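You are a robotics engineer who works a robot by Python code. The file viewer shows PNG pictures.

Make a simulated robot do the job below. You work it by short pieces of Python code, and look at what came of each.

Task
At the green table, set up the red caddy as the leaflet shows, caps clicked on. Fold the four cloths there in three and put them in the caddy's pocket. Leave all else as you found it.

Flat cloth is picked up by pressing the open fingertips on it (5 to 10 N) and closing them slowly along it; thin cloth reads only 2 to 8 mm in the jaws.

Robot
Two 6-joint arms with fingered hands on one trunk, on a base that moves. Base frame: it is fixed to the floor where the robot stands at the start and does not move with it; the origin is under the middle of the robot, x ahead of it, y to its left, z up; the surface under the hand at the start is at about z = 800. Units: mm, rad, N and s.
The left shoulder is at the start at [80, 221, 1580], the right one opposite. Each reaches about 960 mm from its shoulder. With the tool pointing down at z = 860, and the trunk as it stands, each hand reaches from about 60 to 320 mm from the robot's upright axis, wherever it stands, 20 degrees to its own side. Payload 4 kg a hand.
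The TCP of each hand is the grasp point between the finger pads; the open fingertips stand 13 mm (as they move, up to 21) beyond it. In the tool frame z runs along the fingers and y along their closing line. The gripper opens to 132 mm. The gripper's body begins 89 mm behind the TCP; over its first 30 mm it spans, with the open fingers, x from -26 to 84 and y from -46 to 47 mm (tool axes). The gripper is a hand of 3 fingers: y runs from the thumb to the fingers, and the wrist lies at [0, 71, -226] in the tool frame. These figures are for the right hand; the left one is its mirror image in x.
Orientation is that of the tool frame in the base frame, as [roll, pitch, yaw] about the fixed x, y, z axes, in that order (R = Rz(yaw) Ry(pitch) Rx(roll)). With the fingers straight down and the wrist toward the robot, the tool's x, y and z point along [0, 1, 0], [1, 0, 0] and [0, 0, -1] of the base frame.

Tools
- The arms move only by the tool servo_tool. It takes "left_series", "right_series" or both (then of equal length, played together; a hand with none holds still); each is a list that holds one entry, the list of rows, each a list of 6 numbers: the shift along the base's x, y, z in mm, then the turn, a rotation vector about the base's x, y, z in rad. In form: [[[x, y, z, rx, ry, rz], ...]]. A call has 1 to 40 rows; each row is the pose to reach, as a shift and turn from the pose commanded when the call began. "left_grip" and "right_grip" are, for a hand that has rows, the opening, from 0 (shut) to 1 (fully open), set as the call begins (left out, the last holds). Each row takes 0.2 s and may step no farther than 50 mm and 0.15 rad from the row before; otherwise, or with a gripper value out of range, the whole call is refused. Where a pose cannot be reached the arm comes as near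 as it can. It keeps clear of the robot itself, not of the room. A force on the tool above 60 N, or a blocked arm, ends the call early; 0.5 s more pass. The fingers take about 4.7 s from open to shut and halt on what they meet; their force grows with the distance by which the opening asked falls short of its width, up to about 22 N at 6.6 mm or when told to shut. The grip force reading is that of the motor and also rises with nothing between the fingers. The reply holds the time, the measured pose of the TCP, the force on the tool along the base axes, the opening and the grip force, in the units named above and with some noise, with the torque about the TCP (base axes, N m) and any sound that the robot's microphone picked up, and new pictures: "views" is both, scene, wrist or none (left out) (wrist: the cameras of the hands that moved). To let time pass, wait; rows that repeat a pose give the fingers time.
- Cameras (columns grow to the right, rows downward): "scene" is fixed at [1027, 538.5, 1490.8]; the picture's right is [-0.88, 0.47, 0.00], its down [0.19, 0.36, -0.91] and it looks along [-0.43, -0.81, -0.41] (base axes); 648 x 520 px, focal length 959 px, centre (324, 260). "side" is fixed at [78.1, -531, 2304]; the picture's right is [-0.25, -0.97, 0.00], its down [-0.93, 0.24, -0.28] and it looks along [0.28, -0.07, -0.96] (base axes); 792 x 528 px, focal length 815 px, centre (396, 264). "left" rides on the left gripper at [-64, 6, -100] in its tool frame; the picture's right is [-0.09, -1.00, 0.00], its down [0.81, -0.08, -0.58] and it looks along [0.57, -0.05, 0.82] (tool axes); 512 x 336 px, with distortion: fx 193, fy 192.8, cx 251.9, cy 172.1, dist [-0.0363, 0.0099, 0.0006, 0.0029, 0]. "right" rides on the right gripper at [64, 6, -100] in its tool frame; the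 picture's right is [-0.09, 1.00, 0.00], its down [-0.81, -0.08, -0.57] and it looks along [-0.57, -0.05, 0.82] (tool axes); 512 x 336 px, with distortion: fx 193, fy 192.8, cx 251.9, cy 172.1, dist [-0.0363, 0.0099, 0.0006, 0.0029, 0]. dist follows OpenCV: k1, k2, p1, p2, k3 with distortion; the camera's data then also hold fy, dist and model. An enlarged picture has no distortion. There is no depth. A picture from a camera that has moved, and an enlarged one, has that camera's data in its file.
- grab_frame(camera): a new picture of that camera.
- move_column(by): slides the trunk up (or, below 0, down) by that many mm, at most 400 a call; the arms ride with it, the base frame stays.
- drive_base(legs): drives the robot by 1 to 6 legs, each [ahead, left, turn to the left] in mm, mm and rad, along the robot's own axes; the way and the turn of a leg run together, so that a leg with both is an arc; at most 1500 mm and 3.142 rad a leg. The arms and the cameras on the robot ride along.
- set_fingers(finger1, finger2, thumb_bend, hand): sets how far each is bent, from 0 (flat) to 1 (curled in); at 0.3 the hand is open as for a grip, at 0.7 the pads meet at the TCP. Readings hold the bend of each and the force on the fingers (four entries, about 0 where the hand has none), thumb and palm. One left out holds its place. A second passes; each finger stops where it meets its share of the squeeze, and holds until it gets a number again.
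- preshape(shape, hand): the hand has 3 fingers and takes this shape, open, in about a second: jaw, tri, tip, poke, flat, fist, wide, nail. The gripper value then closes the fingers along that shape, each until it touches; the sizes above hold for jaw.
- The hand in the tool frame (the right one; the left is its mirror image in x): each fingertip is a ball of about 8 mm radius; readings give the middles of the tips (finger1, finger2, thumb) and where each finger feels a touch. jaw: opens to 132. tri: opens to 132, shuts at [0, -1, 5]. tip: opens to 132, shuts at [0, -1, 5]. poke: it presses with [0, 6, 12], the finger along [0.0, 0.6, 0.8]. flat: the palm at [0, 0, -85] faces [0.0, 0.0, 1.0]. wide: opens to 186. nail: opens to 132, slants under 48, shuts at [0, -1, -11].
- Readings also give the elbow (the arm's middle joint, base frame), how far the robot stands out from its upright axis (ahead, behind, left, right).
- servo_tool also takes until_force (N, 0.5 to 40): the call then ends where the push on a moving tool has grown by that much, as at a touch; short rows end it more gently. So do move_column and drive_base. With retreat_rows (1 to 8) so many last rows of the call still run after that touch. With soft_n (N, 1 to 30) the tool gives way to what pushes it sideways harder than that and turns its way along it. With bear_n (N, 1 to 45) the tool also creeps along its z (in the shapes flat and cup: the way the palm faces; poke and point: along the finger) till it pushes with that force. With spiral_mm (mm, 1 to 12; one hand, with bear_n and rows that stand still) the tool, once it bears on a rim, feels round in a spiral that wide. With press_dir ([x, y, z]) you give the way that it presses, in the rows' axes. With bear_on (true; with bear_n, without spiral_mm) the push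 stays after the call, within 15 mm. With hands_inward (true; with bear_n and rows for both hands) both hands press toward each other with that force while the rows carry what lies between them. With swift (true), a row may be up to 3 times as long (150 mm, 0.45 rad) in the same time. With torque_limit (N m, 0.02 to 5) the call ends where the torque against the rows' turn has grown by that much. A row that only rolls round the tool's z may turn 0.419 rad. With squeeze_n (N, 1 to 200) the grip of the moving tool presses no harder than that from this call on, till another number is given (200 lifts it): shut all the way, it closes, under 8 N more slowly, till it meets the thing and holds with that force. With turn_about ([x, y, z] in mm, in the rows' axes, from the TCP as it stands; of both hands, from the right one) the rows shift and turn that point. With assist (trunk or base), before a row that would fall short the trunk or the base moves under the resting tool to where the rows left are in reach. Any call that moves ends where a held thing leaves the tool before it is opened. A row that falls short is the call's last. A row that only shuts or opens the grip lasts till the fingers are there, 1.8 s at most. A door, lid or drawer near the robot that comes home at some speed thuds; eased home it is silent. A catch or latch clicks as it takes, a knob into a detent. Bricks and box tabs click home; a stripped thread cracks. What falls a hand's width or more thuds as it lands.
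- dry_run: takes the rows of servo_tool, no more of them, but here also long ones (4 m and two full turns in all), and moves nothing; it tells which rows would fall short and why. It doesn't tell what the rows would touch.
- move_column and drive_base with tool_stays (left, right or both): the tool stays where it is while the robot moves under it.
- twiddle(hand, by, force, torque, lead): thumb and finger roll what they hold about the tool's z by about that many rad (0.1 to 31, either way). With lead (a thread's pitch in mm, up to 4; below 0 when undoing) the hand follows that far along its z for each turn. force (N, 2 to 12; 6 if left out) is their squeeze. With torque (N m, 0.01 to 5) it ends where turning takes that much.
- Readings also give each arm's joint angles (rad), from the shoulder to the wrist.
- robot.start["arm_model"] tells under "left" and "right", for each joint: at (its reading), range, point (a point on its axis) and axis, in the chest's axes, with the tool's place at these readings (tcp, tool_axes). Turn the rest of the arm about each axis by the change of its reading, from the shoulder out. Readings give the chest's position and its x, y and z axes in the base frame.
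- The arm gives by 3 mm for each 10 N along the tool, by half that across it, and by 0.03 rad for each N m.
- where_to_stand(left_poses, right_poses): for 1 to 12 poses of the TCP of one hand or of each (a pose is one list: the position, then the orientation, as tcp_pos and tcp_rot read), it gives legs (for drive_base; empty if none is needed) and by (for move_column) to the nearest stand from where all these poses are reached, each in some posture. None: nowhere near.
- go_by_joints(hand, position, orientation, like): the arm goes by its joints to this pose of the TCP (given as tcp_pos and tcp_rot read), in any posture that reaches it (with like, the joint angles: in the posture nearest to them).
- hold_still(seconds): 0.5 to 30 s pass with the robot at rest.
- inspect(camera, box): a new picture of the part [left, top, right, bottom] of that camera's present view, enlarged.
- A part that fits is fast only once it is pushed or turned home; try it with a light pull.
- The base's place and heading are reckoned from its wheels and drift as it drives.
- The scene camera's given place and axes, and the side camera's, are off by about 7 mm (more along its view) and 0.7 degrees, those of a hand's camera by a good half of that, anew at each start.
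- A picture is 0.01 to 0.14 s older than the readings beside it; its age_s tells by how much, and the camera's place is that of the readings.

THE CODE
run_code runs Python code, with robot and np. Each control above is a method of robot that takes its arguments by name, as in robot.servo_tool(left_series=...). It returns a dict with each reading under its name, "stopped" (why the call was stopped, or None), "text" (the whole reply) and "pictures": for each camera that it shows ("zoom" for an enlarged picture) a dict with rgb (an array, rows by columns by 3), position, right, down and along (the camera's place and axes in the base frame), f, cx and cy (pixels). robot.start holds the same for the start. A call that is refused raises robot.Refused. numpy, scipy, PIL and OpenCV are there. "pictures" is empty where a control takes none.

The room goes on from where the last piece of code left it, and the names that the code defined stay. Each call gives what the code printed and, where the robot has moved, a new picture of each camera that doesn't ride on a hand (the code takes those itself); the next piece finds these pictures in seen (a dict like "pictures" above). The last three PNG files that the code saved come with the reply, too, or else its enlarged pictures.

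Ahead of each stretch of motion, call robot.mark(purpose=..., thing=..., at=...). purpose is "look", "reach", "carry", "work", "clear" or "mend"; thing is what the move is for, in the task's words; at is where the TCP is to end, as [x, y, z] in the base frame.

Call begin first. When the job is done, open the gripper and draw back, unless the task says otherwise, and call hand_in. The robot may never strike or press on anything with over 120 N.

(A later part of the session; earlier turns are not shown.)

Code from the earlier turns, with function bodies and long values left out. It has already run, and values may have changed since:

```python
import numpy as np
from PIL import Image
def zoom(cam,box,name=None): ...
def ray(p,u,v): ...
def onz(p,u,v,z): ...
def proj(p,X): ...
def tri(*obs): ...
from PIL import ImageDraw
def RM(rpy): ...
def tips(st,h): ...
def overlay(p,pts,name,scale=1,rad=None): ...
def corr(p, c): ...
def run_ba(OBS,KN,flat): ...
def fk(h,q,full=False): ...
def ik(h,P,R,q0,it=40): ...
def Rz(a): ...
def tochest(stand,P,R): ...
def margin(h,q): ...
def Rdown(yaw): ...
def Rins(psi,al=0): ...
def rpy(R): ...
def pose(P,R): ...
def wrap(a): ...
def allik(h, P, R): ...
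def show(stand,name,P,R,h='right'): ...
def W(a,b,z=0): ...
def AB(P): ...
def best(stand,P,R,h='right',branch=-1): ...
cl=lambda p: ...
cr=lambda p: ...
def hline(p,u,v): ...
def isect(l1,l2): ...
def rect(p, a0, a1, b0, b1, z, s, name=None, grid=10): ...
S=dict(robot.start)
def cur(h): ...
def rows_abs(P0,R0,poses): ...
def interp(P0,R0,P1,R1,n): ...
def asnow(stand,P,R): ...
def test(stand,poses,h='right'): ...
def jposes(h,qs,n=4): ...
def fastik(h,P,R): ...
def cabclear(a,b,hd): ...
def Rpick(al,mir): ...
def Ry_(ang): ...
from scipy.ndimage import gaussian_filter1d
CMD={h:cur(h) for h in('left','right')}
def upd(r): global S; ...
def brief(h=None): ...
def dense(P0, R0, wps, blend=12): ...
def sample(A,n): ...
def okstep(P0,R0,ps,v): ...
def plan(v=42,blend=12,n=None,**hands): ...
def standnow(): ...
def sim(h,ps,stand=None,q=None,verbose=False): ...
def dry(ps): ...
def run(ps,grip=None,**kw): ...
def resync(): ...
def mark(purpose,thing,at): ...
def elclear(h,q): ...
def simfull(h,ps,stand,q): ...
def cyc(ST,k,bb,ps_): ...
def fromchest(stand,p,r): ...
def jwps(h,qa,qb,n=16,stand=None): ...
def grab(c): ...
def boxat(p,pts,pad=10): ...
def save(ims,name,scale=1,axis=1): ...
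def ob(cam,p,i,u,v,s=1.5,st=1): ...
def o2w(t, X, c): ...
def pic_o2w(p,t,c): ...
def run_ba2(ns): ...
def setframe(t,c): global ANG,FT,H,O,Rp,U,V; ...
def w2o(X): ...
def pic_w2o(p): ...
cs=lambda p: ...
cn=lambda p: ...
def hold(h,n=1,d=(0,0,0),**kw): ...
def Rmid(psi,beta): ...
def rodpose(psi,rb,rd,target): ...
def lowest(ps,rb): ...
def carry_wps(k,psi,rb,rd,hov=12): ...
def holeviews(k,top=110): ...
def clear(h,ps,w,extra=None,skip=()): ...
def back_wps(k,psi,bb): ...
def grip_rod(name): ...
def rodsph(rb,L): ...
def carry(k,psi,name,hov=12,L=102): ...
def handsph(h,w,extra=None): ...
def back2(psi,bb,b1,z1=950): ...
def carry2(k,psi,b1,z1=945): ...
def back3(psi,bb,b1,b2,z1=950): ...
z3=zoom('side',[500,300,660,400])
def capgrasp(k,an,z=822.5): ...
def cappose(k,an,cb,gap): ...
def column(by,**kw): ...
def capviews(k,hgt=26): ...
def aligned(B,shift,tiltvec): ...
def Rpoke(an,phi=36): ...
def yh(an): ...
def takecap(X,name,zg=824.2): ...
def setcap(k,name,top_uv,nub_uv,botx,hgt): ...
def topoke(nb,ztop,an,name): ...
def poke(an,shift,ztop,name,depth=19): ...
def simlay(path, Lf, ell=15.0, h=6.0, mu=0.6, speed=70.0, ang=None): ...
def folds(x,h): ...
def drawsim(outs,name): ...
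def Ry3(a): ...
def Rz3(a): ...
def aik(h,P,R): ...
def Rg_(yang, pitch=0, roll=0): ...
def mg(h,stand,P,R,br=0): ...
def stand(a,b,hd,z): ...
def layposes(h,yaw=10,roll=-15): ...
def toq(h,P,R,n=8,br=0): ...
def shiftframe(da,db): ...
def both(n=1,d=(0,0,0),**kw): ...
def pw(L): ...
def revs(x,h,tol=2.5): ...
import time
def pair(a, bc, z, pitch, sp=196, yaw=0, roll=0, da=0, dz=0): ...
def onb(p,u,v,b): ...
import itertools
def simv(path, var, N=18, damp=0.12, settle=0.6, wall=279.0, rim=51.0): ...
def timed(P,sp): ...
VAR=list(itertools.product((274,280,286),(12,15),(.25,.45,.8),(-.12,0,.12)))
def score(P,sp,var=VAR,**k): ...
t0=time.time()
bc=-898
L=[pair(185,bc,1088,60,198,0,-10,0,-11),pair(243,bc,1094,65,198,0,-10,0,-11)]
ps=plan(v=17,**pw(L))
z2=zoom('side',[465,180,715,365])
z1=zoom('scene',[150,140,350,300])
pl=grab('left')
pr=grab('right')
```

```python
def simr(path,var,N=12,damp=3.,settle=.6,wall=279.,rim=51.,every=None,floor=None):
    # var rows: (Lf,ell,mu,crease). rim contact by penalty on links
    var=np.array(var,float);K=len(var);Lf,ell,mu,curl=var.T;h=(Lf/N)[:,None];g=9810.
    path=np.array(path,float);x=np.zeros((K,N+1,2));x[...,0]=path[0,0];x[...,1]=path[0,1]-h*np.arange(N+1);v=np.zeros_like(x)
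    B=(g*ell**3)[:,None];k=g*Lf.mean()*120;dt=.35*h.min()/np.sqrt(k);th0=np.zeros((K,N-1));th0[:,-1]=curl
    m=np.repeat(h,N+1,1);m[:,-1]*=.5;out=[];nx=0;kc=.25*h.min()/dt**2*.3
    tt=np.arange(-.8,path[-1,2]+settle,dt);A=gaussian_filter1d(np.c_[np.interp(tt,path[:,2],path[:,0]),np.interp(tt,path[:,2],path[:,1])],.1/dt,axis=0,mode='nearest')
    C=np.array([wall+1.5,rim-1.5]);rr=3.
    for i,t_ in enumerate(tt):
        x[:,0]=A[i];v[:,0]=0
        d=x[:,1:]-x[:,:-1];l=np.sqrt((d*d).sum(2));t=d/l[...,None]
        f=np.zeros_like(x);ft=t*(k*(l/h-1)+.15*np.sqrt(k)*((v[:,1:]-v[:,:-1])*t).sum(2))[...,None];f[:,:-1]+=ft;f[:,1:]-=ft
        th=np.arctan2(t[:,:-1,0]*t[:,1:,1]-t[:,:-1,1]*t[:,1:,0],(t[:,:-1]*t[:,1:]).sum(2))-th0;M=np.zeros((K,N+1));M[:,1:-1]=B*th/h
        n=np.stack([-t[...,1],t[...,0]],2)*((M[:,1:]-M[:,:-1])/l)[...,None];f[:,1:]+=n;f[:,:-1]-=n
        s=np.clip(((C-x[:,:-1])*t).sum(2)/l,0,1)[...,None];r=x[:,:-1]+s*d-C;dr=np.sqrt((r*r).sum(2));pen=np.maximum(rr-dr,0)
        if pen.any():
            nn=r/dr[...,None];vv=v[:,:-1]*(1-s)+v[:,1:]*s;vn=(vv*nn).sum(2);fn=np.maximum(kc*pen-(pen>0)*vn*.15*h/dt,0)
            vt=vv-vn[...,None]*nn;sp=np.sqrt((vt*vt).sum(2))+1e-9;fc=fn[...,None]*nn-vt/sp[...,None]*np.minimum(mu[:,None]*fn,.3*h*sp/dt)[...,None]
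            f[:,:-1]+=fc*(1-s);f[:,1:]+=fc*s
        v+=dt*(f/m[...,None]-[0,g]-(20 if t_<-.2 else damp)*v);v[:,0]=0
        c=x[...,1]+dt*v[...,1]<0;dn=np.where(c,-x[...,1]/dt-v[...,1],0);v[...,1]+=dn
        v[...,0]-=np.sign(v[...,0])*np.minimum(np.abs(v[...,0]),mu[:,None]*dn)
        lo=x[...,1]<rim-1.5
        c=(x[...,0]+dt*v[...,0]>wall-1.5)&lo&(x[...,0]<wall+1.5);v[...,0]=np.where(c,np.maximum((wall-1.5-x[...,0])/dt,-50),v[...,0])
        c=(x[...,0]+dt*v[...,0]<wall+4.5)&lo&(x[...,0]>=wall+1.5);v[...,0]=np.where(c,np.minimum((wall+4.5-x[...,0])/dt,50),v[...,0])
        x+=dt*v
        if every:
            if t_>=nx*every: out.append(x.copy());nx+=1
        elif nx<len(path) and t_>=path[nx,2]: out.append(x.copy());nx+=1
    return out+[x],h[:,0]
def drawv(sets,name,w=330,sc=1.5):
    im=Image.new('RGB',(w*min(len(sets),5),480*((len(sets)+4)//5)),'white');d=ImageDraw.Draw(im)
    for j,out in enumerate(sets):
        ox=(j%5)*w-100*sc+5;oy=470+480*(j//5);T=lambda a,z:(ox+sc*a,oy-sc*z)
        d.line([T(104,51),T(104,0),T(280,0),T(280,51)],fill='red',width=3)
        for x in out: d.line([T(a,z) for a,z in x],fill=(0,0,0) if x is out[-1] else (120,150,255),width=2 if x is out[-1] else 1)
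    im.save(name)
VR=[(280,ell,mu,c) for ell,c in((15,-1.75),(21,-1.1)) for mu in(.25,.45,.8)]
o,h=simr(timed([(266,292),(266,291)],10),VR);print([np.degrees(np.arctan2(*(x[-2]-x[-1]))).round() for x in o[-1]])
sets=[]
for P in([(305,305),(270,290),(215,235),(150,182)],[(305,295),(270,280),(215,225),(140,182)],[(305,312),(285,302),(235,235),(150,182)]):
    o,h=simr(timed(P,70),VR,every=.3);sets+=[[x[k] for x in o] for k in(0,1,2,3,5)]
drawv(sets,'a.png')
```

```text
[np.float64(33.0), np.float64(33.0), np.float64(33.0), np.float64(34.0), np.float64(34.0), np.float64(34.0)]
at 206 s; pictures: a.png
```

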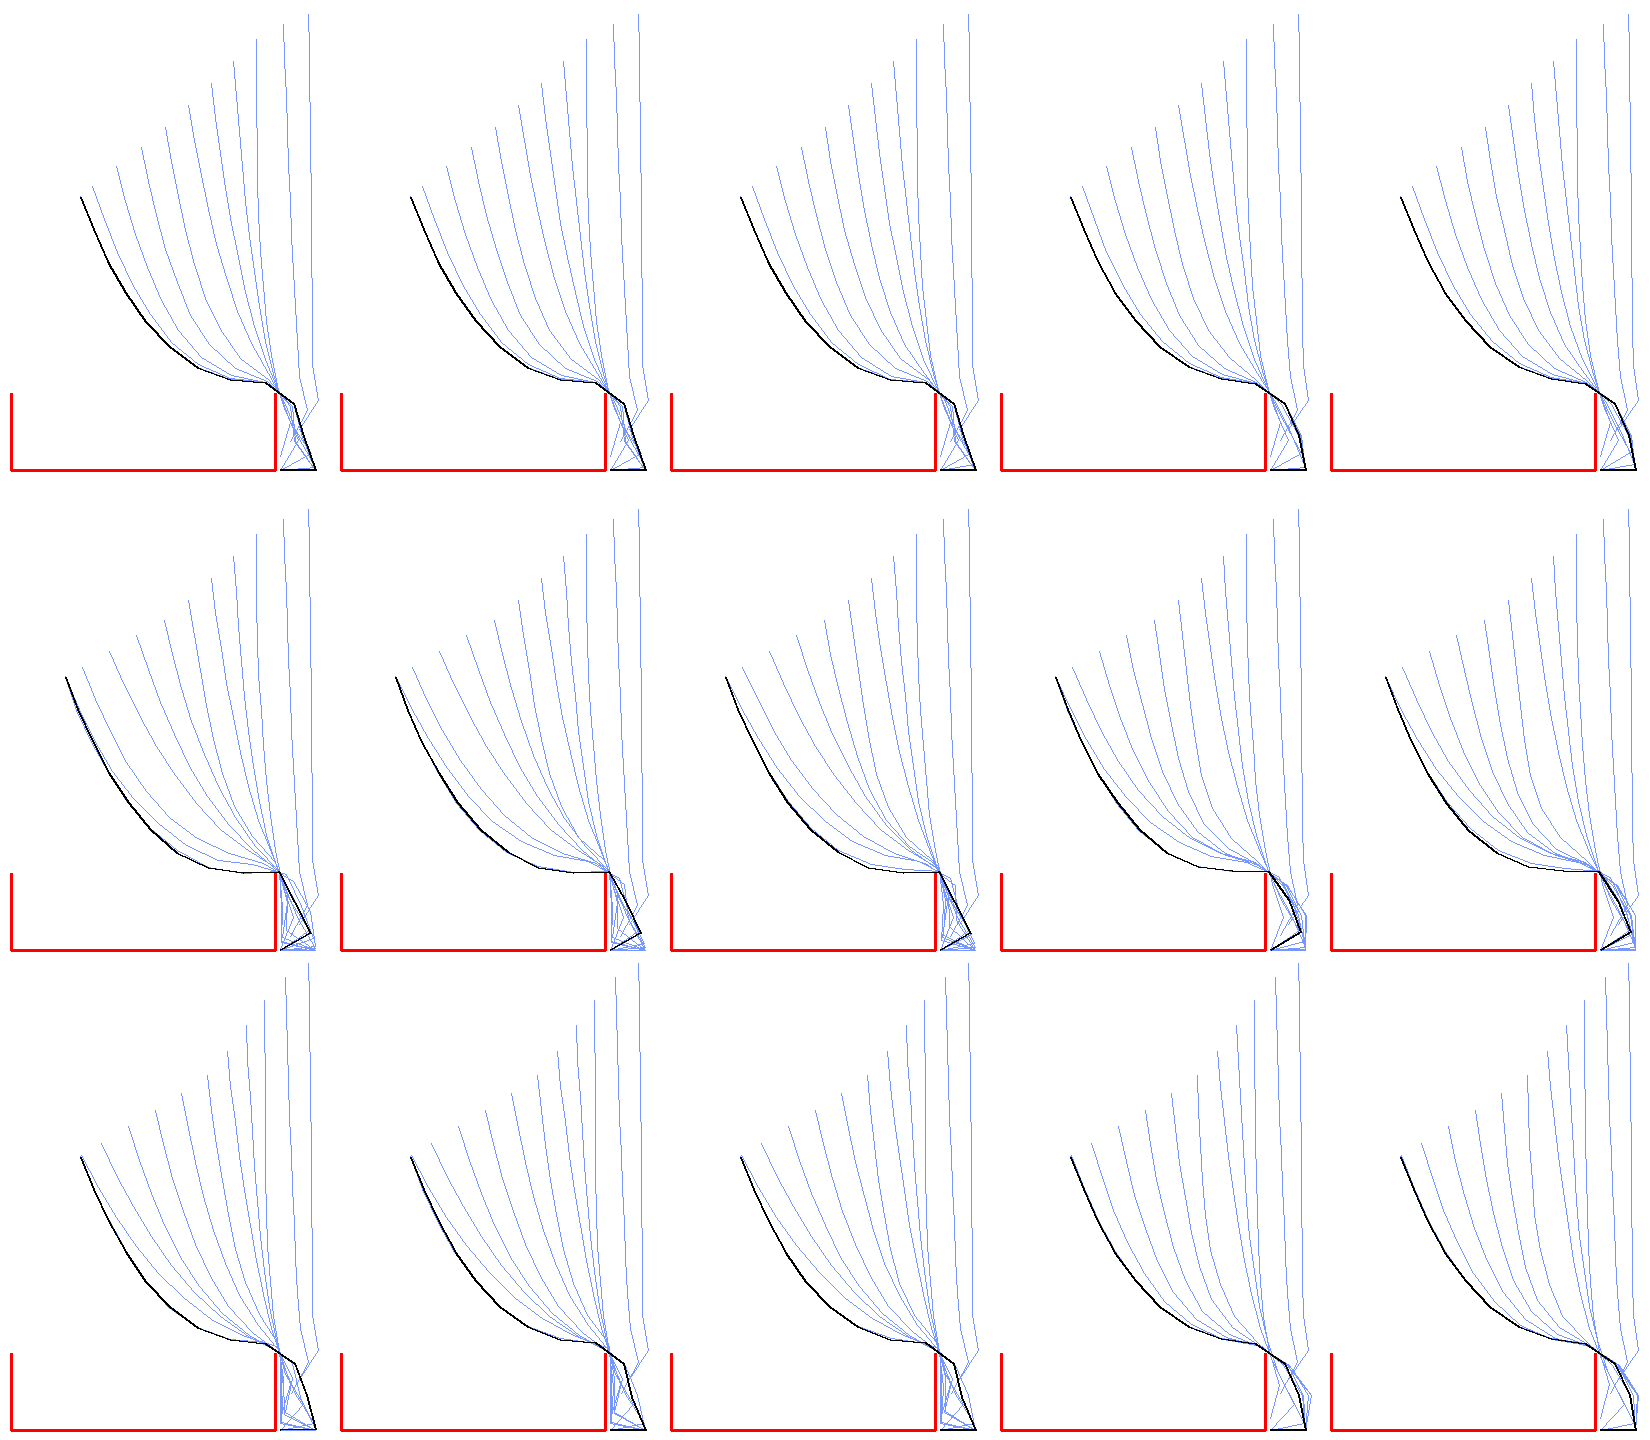

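```python
def good(x): return (x[-1,0]>x[-2,0]+8) and (x[-2,0]>x[-3,0]+8) and x[-1,0]<279 and x[-1,1]<12
VR2=[(Lf,ell,mu,c) for Lf in(276,284) for ell,c in((15,-1.75),(21,-1.1),(17,-.7)) for mu in(.25,.45,.8)]
res=[];t0=time.time()
for z0,(a1,z1),(a2,z2),sp in itertools.product((305,318),((220,300),(190,290),(180,270),(200,310)),((150,250),(135,215),(170,215)),(80,160)):
    P=[(300,z0),(a1,z1),(a2,z2),(145,182)]
    o,h=simr(timed(P,sp),VR2);g=np.array([good(x) for x in o[-1]]);out_=np.array([x[-1,0]>279 for x in o[-1]])
    res.append((g.mean().round(2),out_.mean().round(2),P,sp,''.join('o' if a else 'W' if b else '.' for a,b in zip(g,out_))))
    if time.time()-t0>100: break
for r in sorted(res,key=lambda r:-r[0])[:14]: print(r)
print(len(res),time.time()-t0)
```

```text
(np.float64(0.94), np.float64(0.0), [(300, 305), (200, 310), (150, 250), (145, 182)], 160, 'oooooo.ooooooooooo')
(np.float64(0.94), np.float64(0.0), [(300, 305), (200, 310), (135, 215), (145, 182)], 160, 'oooooo.ooooooooooo')
(np.float64(0.94), np.float64(0.0), [(300, 318), (200, 310), (150, 250), (145, 182)], 160, 'ooooooo.oooooooooo')
(np.float64(0.89), np.float64(0.0), [(300, 318), (200, 310), (135, 215), (145, 182)], 160, 'oooooo..oooooooooo')
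(np.float64(0.72), np.float64(0.0), [(300, 318), (200, 310), (170, 215), (145, 182)], 80, 'ooo.oo...oooooo.oo')
(np.float64(0.72), np.float64(0.17), [(300, 318), (200, 310), (170, 215), (145, 182)], 160, 'oooooo.oooo.WWWooo')
(np.float64(0.67), np.float64(0.0), [(300, 305), (200, 310), (135, 215), (145, 182)], 80, 'ooo..o...oooooo.oo')
(np.float64(0.67), np.float64(0.0), [(300, 305), (200, 310), (170, 215), (145, 182)], 80, 'o.o.oo...oooooo.oo')
(np.float64(0.61), np.float64(0.33), [(300, 305), (200, 310), (170, 215), (145, 182)], 160, 'oooooooooWWWWWWoo.')
(np.float64(0.61), np.float64(0.33), [(300, 318), (190, 290), (150, 250), (145, 182)], 160, 'oooooooooWWWWWWoo.')
(np.float64(0.61), np.float64(0.33), [(300, 318), (190, 290), (135, 215), (145, 182)], 80, 'oooooooooWWWWWWoo.')
(np.float64(0.61), np.float64(0.0), [(300, 318), (200, 310), (150, 250), (145, 182)], 80, 'ooo....o..ooooo.oo')
(np.float64(0.56), np.float64(0.39), [(300, 305), (190, 290), (135, 215), (145, 182)], 80, 'oooooWoooWWWWWWoo.')
(np.float64(0.56), np.float64(0.0), [(300, 305), (200, 310), (150, 250), (145, 182)], 80, 'ooo.......ooooo.oo')
48 70.30217027664185
at 206 s; pictures: none, as the robot has not moved
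```

```python
sets=[]
for P in([(300,312),(200,310),(150,250),(145,182)],[(300,312),(190,308),(145,245),(145,182)]):
    o,h=simr(timed(P,160),VR2,every=.12);sets+=[[x[k] for x in o] for k in(0,2,3,6,13)]
    print([int(x[-1,0]) for x in o[-1]])
drawv(sets,'a.png')
VR3=[(Lf,ell,mu,c) for Lf in(270,275,280,285,290) for ell,c in((15,-1.75),(21,-1.1),(17,-.7)) for mu in(.25,.5)]
for P,sp in (([(300,312),(200,310),(150,250),(145,182)],160),([(300,312),(200,310),(150,250),(145,182)],220),([(300,312),(190,308),(145,245),(145,182)],160),([(300,312),(190,308),(145,245),(145,182)],220),([(300,312),(185,305),(140,260),(140,182)],200),([(300,312),(210,312),(160,260),(145,182)],200)):
  for damp in(1.5,5):
    o,h=simr(timed(P,sp),VR3,damp=damp,settle=1.0);s=''.join('o' if good(x) else 'W' if x[-1,0]>279 else '.' for x in o[-1]);print(P[1:3],sp,damp,' '.join(s[i:i+6] for i in range(0,30,6)))
```

```text
[184, 210, 219, 234, 214, 242, 128, 138, 203, 212, 247, 268, 250, 264, 277, 205, 228, 258]
[179, 179, 205, 122, 202, 228, 124, 143, 197, 203, 214, 255, 215, 249, 266, 197, 207, 243]
[(200, 310), (150, 250)] 160 1.5 o..... oo.o.o oooo.o oooooo WWooo.
[(200, 310), (150, 250)] 160 5 oo...o oooo.o oooooo oooooo WWooo.
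[(200, 310), (150, 250)] 220 1.5 oo..oo oooo.o oooo.o oooooo WWooo.
[(200, 310), (150, 250)] 220 5 oo.ooo oooooo oooooo oooooo WWooo.
[(190, 308), (145, 245)] 160 1.5 ...... .o.o.o oooo.o oooooo o.oooo
[(190, 308), (145, 245)] 160 5 .o...o oo.o.o oooo.o oooooo WWooo.
[(190, 308), (145, 245)] 220 1.5 .oo.oo oo...o oooo.. oooooo oooooo
[(190, 308), (145, 245)] 220 5 oo.ooo oooo.o oooooo oooooo WWooo.
[(185, 305), (140, 260)] 200 1.5 ....oo .o.ooo oooo.o oooooo oooooo
[(185, 305), (140, 260)] 200 5 oooooo oooooo oooooo oooooo oWoooo
[(210, 312), (160, 260)] 200 1.5 oo..oo oooo.o oooo.o oooooo WWooo.
[(210, 312), (160, 260)] 200 5 oooooo oooooo oooooo WWoooo WWooo.
at 206 s; pictures: a.png
```

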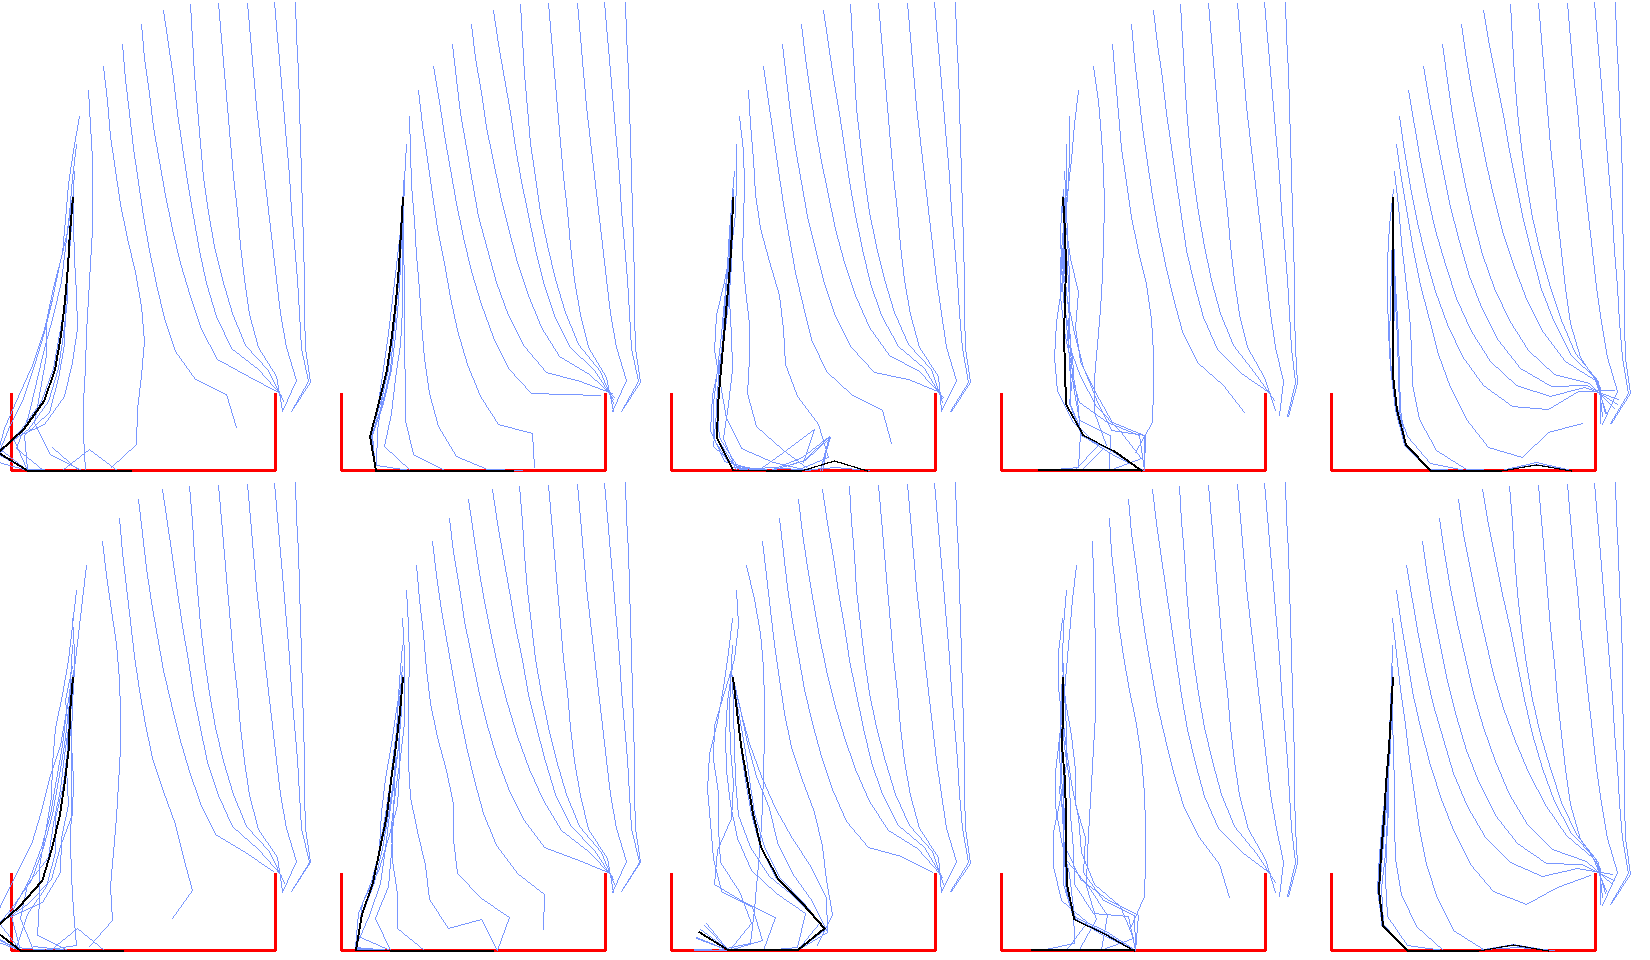

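```python
A0=rect(cs(z2),235,295,-1070,-740,812,4)
upd(robot.hold_still(seconds=4))
z3=zoom('side',[465,180,715,365]);A1=rect(cs(z3),235,295,-1070,-740,812,4)
save([A0,A1],'a.png',1,0);print(S['t'])
```

```text
Traceback (most recent call last):
  File "code121", line 2, in <module>
    A0=rect(cs(z2),235,295,-1070,-740,812,4)
            ~~^^^^
  File "code31", line 15, in <lambda>
    cs=lambda p:pic_w2o(corr(p,CC['side']));cn=lambda p:pic_w2o(corr(p,CC['scene']))
                        ~~~~^^^^^^^^^^^^^^
  File "code9", line 5, in corr
    q=dict(p);A=np.array([p['right'],p['down'],p['along']],float).T
TypeError: 'int' object is not iterable
at 206 s; pictures: none, as the robot has not moved
```

```python
Za=zoom('side',[465,180,715,365]);A0=rect(cs(Za),235,295,-1070,-740,812,4)
upd(robot.hold_still(seconds=4))
Zb=zoom('side',[465,180,715,365]);A1=rect(cs(Zb),235,295,-1070,-740,812,4)
save([A0,A1],'a.png',1,0);print(S['t'])
```

```text
210.1
at 210 s; pictures: scene, side, a.png
```

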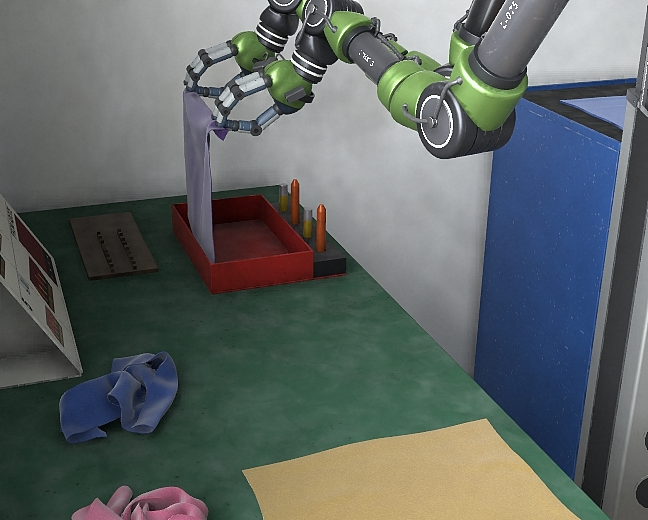

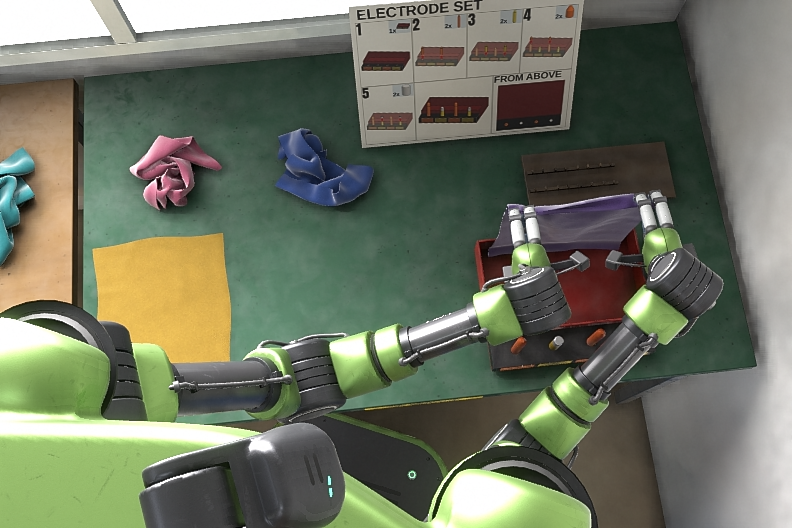

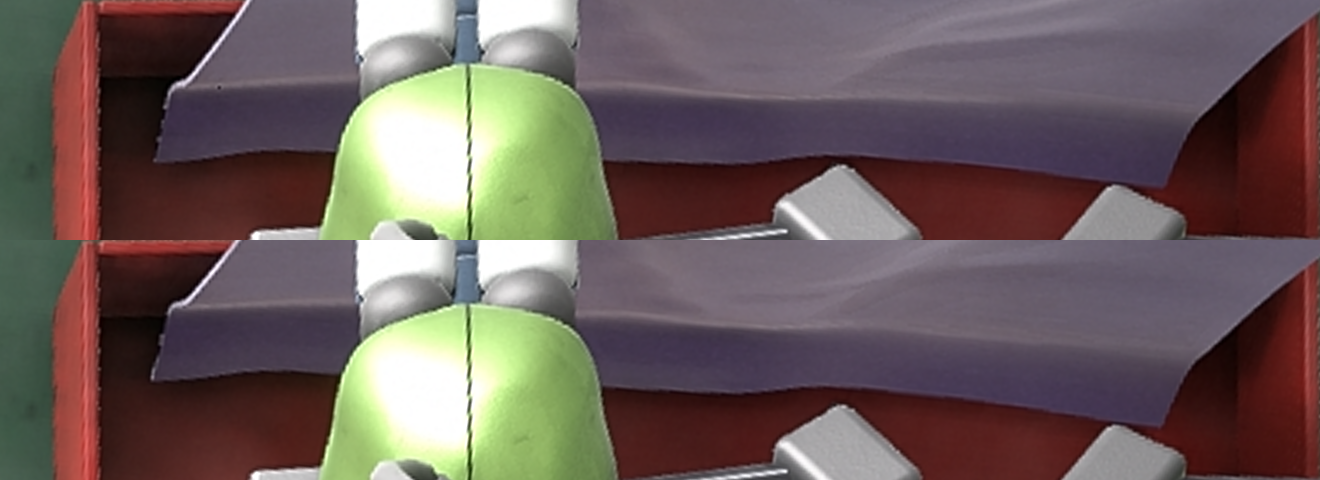

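```python
def simd(rows,var,N=12,settle=.5,wall=279.,every=None):
    # rows (P,n,2) poses 0.2 s apart (first = start). var rows: (Lf,ell,mu,crease,damp,lag). every path with every variant
    rows=np.array(rows,float);var=np.array(var,float);P_,Vn=len(rows),len(var);K=P_*Vn
    Lf,ell,mu,curl,damp,lag=np.tile(var,(P_,1)).T;R_=np.repeat(rows,Vn,0);h=(Lf/N)[:,None];g=9810.
    X=np.repeat(R_[:,0,:1],N+1,1);Y=R_[:,0,1:]-h*np.arange(N+1);VX=0*X;VY=0*X
    B=(g*ell**3)[:,None]/h;k=g*280*50;dt=.6*h.min()/np.sqrt(k);th0=np.zeros((K,N-1));th0[:,-1]=curl
    m=np.repeat(h,N+1,1);m[:,-1]*=.5;out=[];nx=0;n=R_.shape[1];p1=R_[:,0].copy();p2=p1.copy();amin=np.full(K,999.)
    for t_ in np.arange(-.6,(n-1)*.2+settle,dt):
        s=np.clip(t_/.2,0,n-1-1e-9);j=int(s);aim=R_[:,j]*(1-s+j)+R_[:,j+1]*(s-j)
        p1+=(aim-p1)*(dt/lag)[:,None];p2+=(p1-p2)*(dt/lag)[:,None];X[:,0]=p2[:,0];Y[:,0]=p2[:,1];VX[:,0]=0;VY[:,0]=0
        dx=np.diff(X,axis=1);dy=np.diff(Y,axis=1);l=np.sqrt(dx*dx+dy*dy);tx=dx/l;ty=dy/l
        T=k*(l/h-1)+.15*np.sqrt(k)*(np.diff(VX,axis=1)*tx+np.diff(VY,axis=1)*ty)
        M=np.zeros((K,N+1));M[:,1:-1]=B*(np.arctan2(tx[:,:-1]*ty[:,1:]-ty[:,:-1]*tx[:,1:],tx[:,:-1]*tx[:,1:]+ty[:,:-1]*ty[:,1:])-th0);Q=np.diff(M,axis=1)/l
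        gx=T*tx+Q*ty;gy=T*ty-Q*tx;FX=np.zeros_like(X);FY=FX.copy();FX[:,:-1]+=gx;FX[:,1:]-=gx;FY[:,:-1]+=gy;FY[:,1:]-=gy
        dm=20 if t_<-.05 else damp[:,None]
        VX+=dt*(FX/m-dm*VX);VY+=dt*(FY/m-g-dm*VY)
        dn=np.maximum(-Y/dt-VY,0);VY+=dn;VX-=np.sign(VX)*np.minimum(np.abs(VX),mu[:,None]*dn)
        VX=np.where((X+dt*VX>wall-1.5)&(Y<51)&(X<wall+1.5),np.maximum((wall-1.5-X)/dt,-50),VX)
        X+=dt*VX;Y+=dt*VY;amin=np.minimum(amin,X.min(1))
        if every and t_>=nx*every: out.append(np.stack([X,Y],2).reshape(P_,Vn,N+1,2));nx+=1
    return out+[np.stack([X,Y],2).reshape(P_,Vn,N+1,2)],amin.reshape(P_,Vn)
def goodv(x): return (x[...,-1,0]>x[...,-2,0]+8)&(x[...,-2,0]>x[...,-3,0]+8)&(x[...,-1,1]<12)
rng=np.random.default_rng(0)
def mkvar(n,cr=((15,-1.75),(21,-1.1),(17,-1.2))):
    return [(280+rng.uniform(-5,5),*cr[i%len(cr)],rng.uniform(.25,.6),rng.uniform(.5,2.5),rng.uniform(.05,.12)) for i in range(n)]
def fixv(V): return [(v[0],v[1],v[3],v[2],v[4],v[5]) for v in V]
def mkrows(th,smax):
    st=th[:,1:].reshape(len(th),-1,2);nr=np.linalg.norm(st,axis=2,keepdims=True);st=st*np.minimum(1,smax/nr)
    p0=np.c_[np.full(len(th),264.),np.clip(th[:,0],287,330)][:,None];r=np.concatenate([p0,p0+np.cumsum(st,1)],1)
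    r[...,0]=np.maximum(r[...,0],135);r[...,1]=np.maximum(r[...,1],182);return r
def cem(mu_,sd,smax,it,cr=((15,-1.75),(21,-1.1),(17,-1.2)),P=70,nv=15):
    for _ in range(it):
        th=mu_+sd*rng.standard_normal((P,len(mu_)));th[0]=mu_;r=mkrows(th,smax);o,am=simd(r,fixv(mkvar(nv,cr)));x=o[-1];g=goodv(x)
        sc=(g*(1-np.clip((250-x[...,-1,0])/80,0,1))*(1-np.clip((120-am)/40,0,1))).mean(1)-np.abs(r[:,-1,1]-190)/300
        e=np.argsort(-sc)[:10];mu_=th[e].mean(0);sd=.7*th[e].std(0)+.3*sd;print(round(sc[e[0]],2),round(sc[e].mean(),2),g[e[0]].mean().round(2),r[e[0]].round().astype(int).tolist())
    return mu_,sd
t0=time.time()
m1,s1=cem(np.array([295,-45,0,-40,-25,-20,-40,-5,-35.]),np.array([8,15,15,15,15,15,15,15,15.]),49,6);print(time.time()-t0)
```

```text
0.93 0.88 1.0 [[264, 287], [223, 278], [183, 250], [167, 215], [182, 182]]
0.98 0.95 1.0 [[264, 287], [234, 279], [190, 257], [194, 208], [185, 197]]
0.97 0.9 1.0 [[264, 292], [226, 271], [185, 244], [184, 195], [192, 182]]
0.98 0.97 1.0 [[264, 290], [220, 278], [185, 245], [177, 196], [173, 186]]
0.97 0.95 1.0 [[264, 290], [218, 273], [179, 243], [168, 196], [158, 182]]
0.97 0.94 1.0 [[264, 288], [217, 273], [181, 240], [168, 193], [171, 182]]
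6.471982955932617
at 210 s; pictures: none, as the robot has not moved
```

```python
cands=[[[264,290],[218,276],[180,244],[168,198],[160,182]],[[264,290],[216,278],[176,250],[160,205],[155,182]],[[266,290],[218,279],[177,252],[163,212],[158,182]],[[264,290],[218,272],[182,238],[168,195],[160,182]]]
V2=[(Lf,ell,mu,c,d,lag) for Lf in(272,276,280,284,288) for ell,c in((15,-1.75),(21,-1.1),(13,-2.2),(15,0)) for mu in(.2,.35,.6) for d in(.7,2) for lag in(.04,.08,.13)]
o,am=simd(cands,V2,every=.1);x=o[-1];g=goodv(x).reshape(len(cands),5,4,3,2,3)
for i in range(len(cands)):
    print(g[i].mean().round(2),[g[i].mean(tuple(a for a in range(5) if a!=k)).round(2).tolist() for k in range(5)],np.percentile(x[i][goodv(x[i])][:,-1,0],[10,50,90]).round(),np.percentile(am[i],[10,50]).round())
idx=lambda *a:np.ravel_multi_index(a,(5,4,3,2,3))
drawv([[f[0,k] for f in o] for k in(idx(2,0,0,0,1),idx(2,0,1,0,1),idx(2,1,1,0,1),idx(2,0,2,0,1),idx(2,3,1,0,1),idx(0,0,1,0,1),idx(4,0,1,0,1),idx(2,0,1,0,0),idx(2,0,1,0,2),idx(2,2,1,1,1))],'a.png')
```

```text
0.9 [[0.9, 0.88, 0.9, 0.89, 0.92], [0.88, 0.77, 0.94, 1.0], [0.83, 0.91, 0.95], [0.91, 0.88], [0.97, 0.89, 0.83]] [231. 247. 270.] [133. 144.]
0.89 [[0.89, 0.89, 0.86, 0.92, 0.88], [0.91, 0.74, 0.91, 0.98], [0.83, 0.84, 0.98], [0.91, 0.87], [0.95, 0.89, 0.82]] [218. 236. 256.] [121. 134.]
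0.91 [[0.86, 0.92, 0.9, 0.97, 0.92], [0.94, 0.78, 0.93, 1.0], [0.82, 0.92, 1.0], [0.91, 0.92], [0.98, 0.9, 0.86]] [215. 233. 255.] [120. 133.]
0.89 [[0.93, 0.92, 0.92, 0.9, 0.81], [0.92, 0.73, 0.93, 0.99], [0.88, 0.91, 0.89], [0.89, 0.89], [0.9, 0.93, 0.85]] [237. 253. 277.] [135. 149.]
at 210 s; pictures: a.png
```

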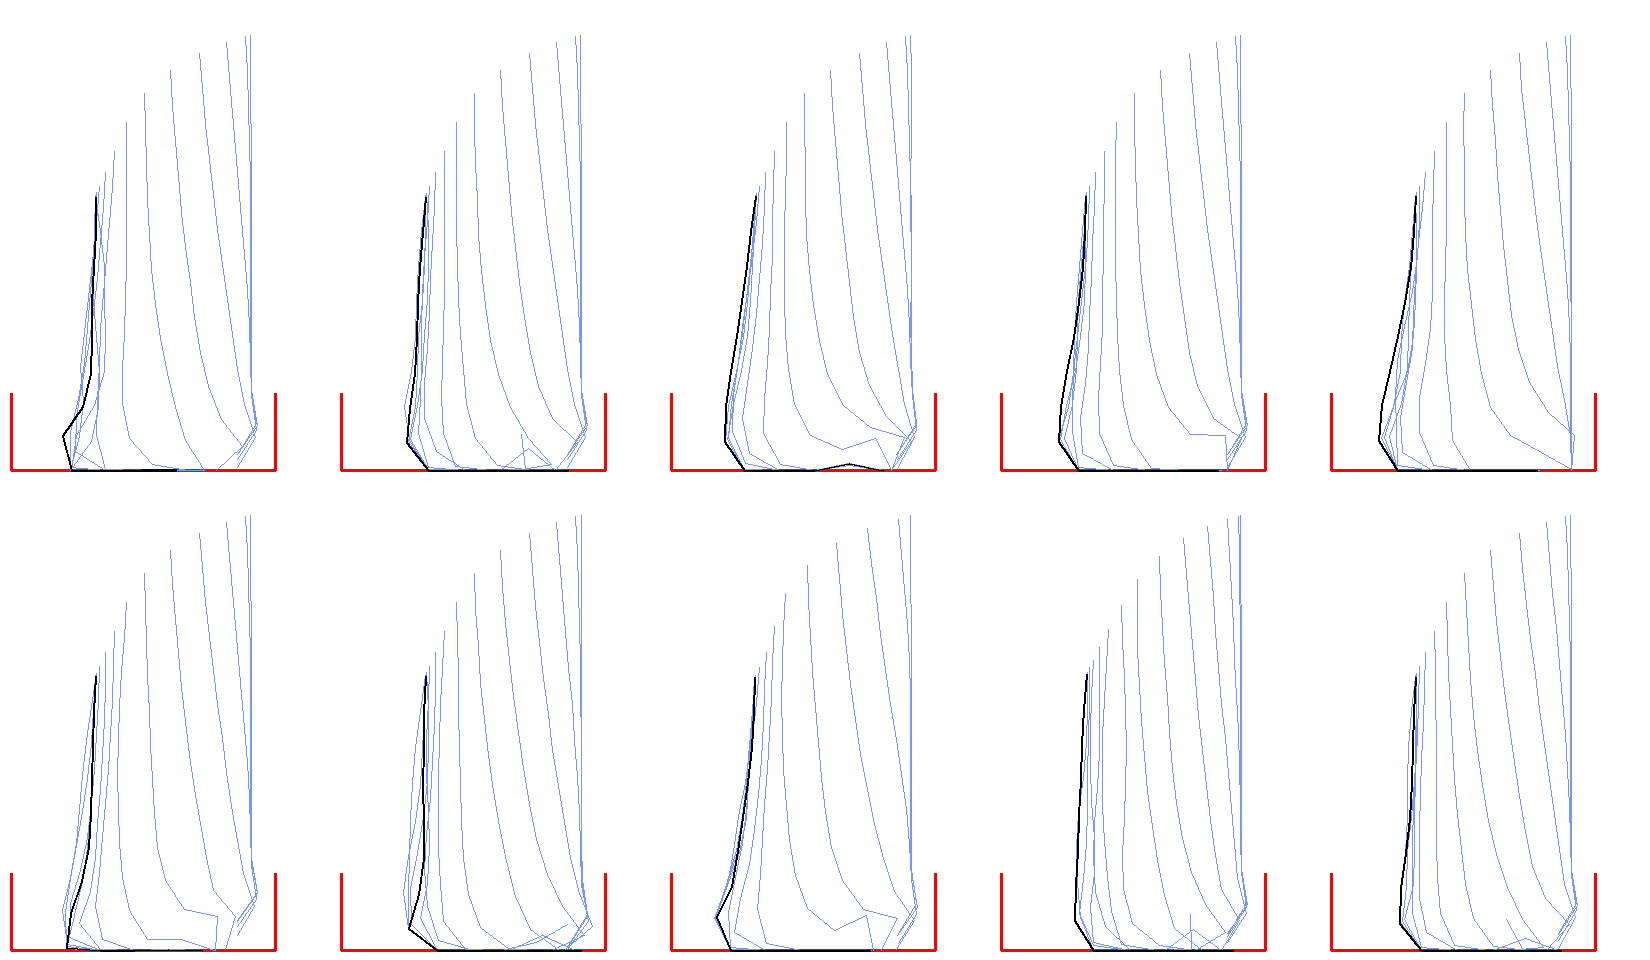

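```python
L=[pair(a,bc,z+.7,p,198,0,-10,0,-11) for a,z,p in((196.5,1080,63),(160,1048.3,59),(148.5,1007,54),(145,996,50))]
ps=pw(L);print({h:okstep(*CMD[h],ps[h],49.9) for h in ps},{h:sim(h,ps[h])['worst'][:2] for h in ps},{h:clear(h,ps[h],0) for h in ps})
mark('work','purple cloth',L[-1]['right'][0])
run(ps);brief();time.sleep(.5)
Z2=zoom('side',[465,180,715,365]);Z1=zoom('scene',[150,140,350,300]);save([Z2,Z1],'a.png',1.2)
rect(cs(Z2),90,300,-1070,-740,805,3,'b.png',grid=10)
```

```text
{'left': True, 'right': True} {'left': (np.float64(0.33), 0), 'right': (np.float64(0.31), 0)} {'left': {}, 'right': {}}
t=211.4 stop=None
left: ab=[ 144.68 -799.18  985.3 ] F=[0.2, -1.5, -1.4] M=[-0.13, -0.13, -0.03] w=0.0 gf=22.0 ff=[0.0, 0.1, 0.0, 0.0, 0.0, 0.0] tips=[[-11.7, 3.4, 4.6], [12.1, 2.9, 4.7], [-0.7, -8.3, 3.5]] q=[-1.07, 0.393, 0.0, 1.388, -0.161, -1.585, 1.475]
right: ab=[ 144.72 -997.24  996.2 ] F=[0.2, 0.6, -0.7] M=[0.1, -0.1, 0.17] w=0.0 gf=22.2 ff=[0.0, 0.1, 0.0, 0.0, 0.0, 0.0] tips=[[12.5, 4.1, 5.3], [-11.3, 3.5, 4.9], [-0.1, -10.2, 3.8]] q=[0.538, 0.03, 0.0, 1.908, 0.037, -1.688, -0.948]
at 212 s; pictures: scene, side, a.png, b.png
```

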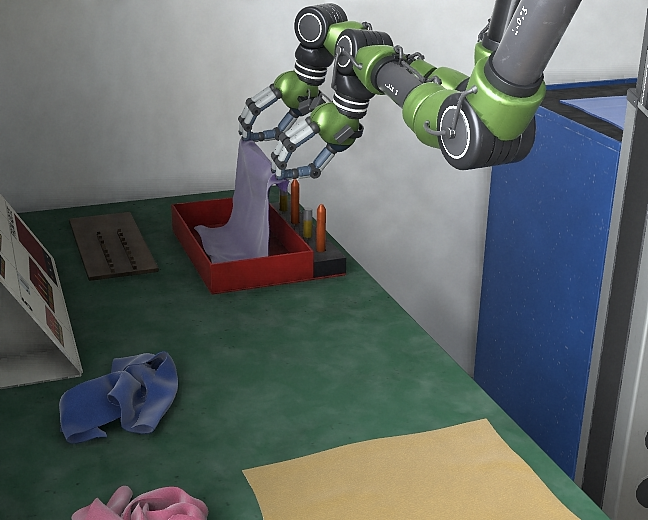

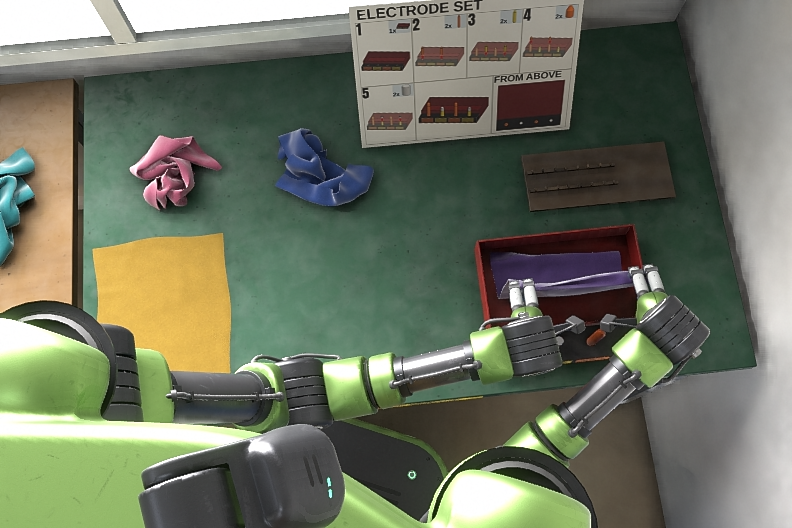

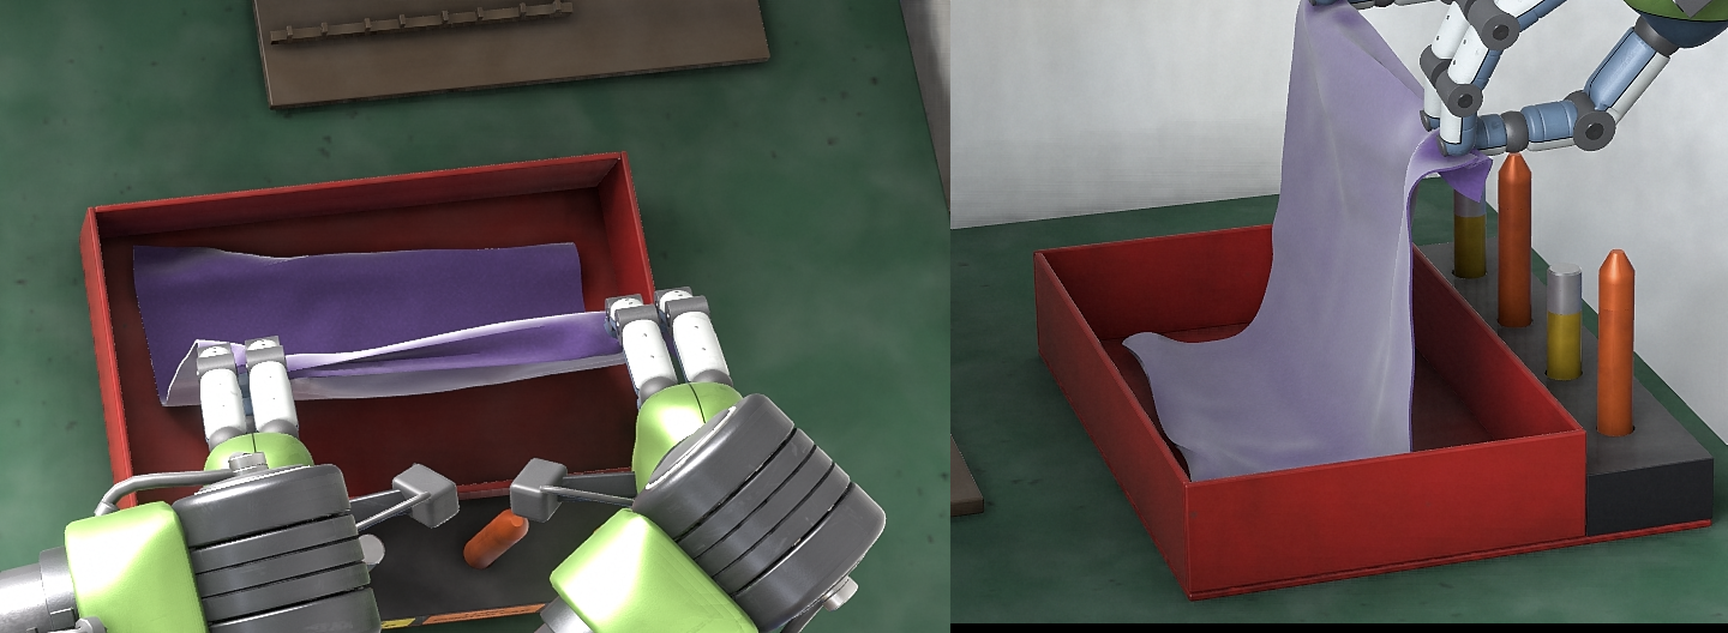

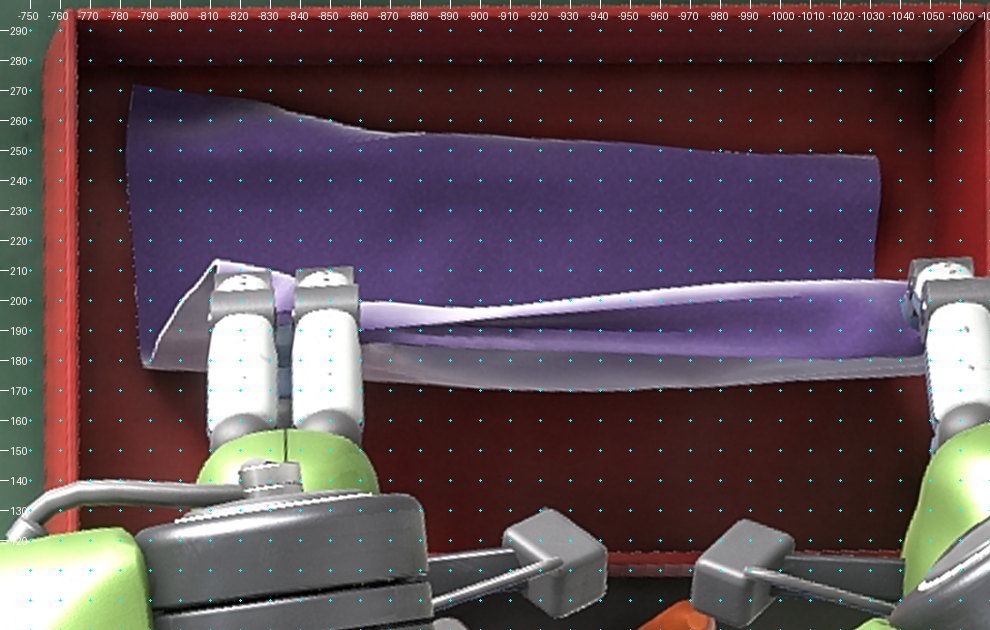

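```python
za=zoom('side',[482,240,552,290]);zb=zoom('side',[570,232,640,282]);zc=zoom('scene',[182,212,242,262]);save([za,zb],'a.png',1.1);save([zc],'b.png',1.5)
```

```text
at 212 s; pictures: a.png, b.png
```

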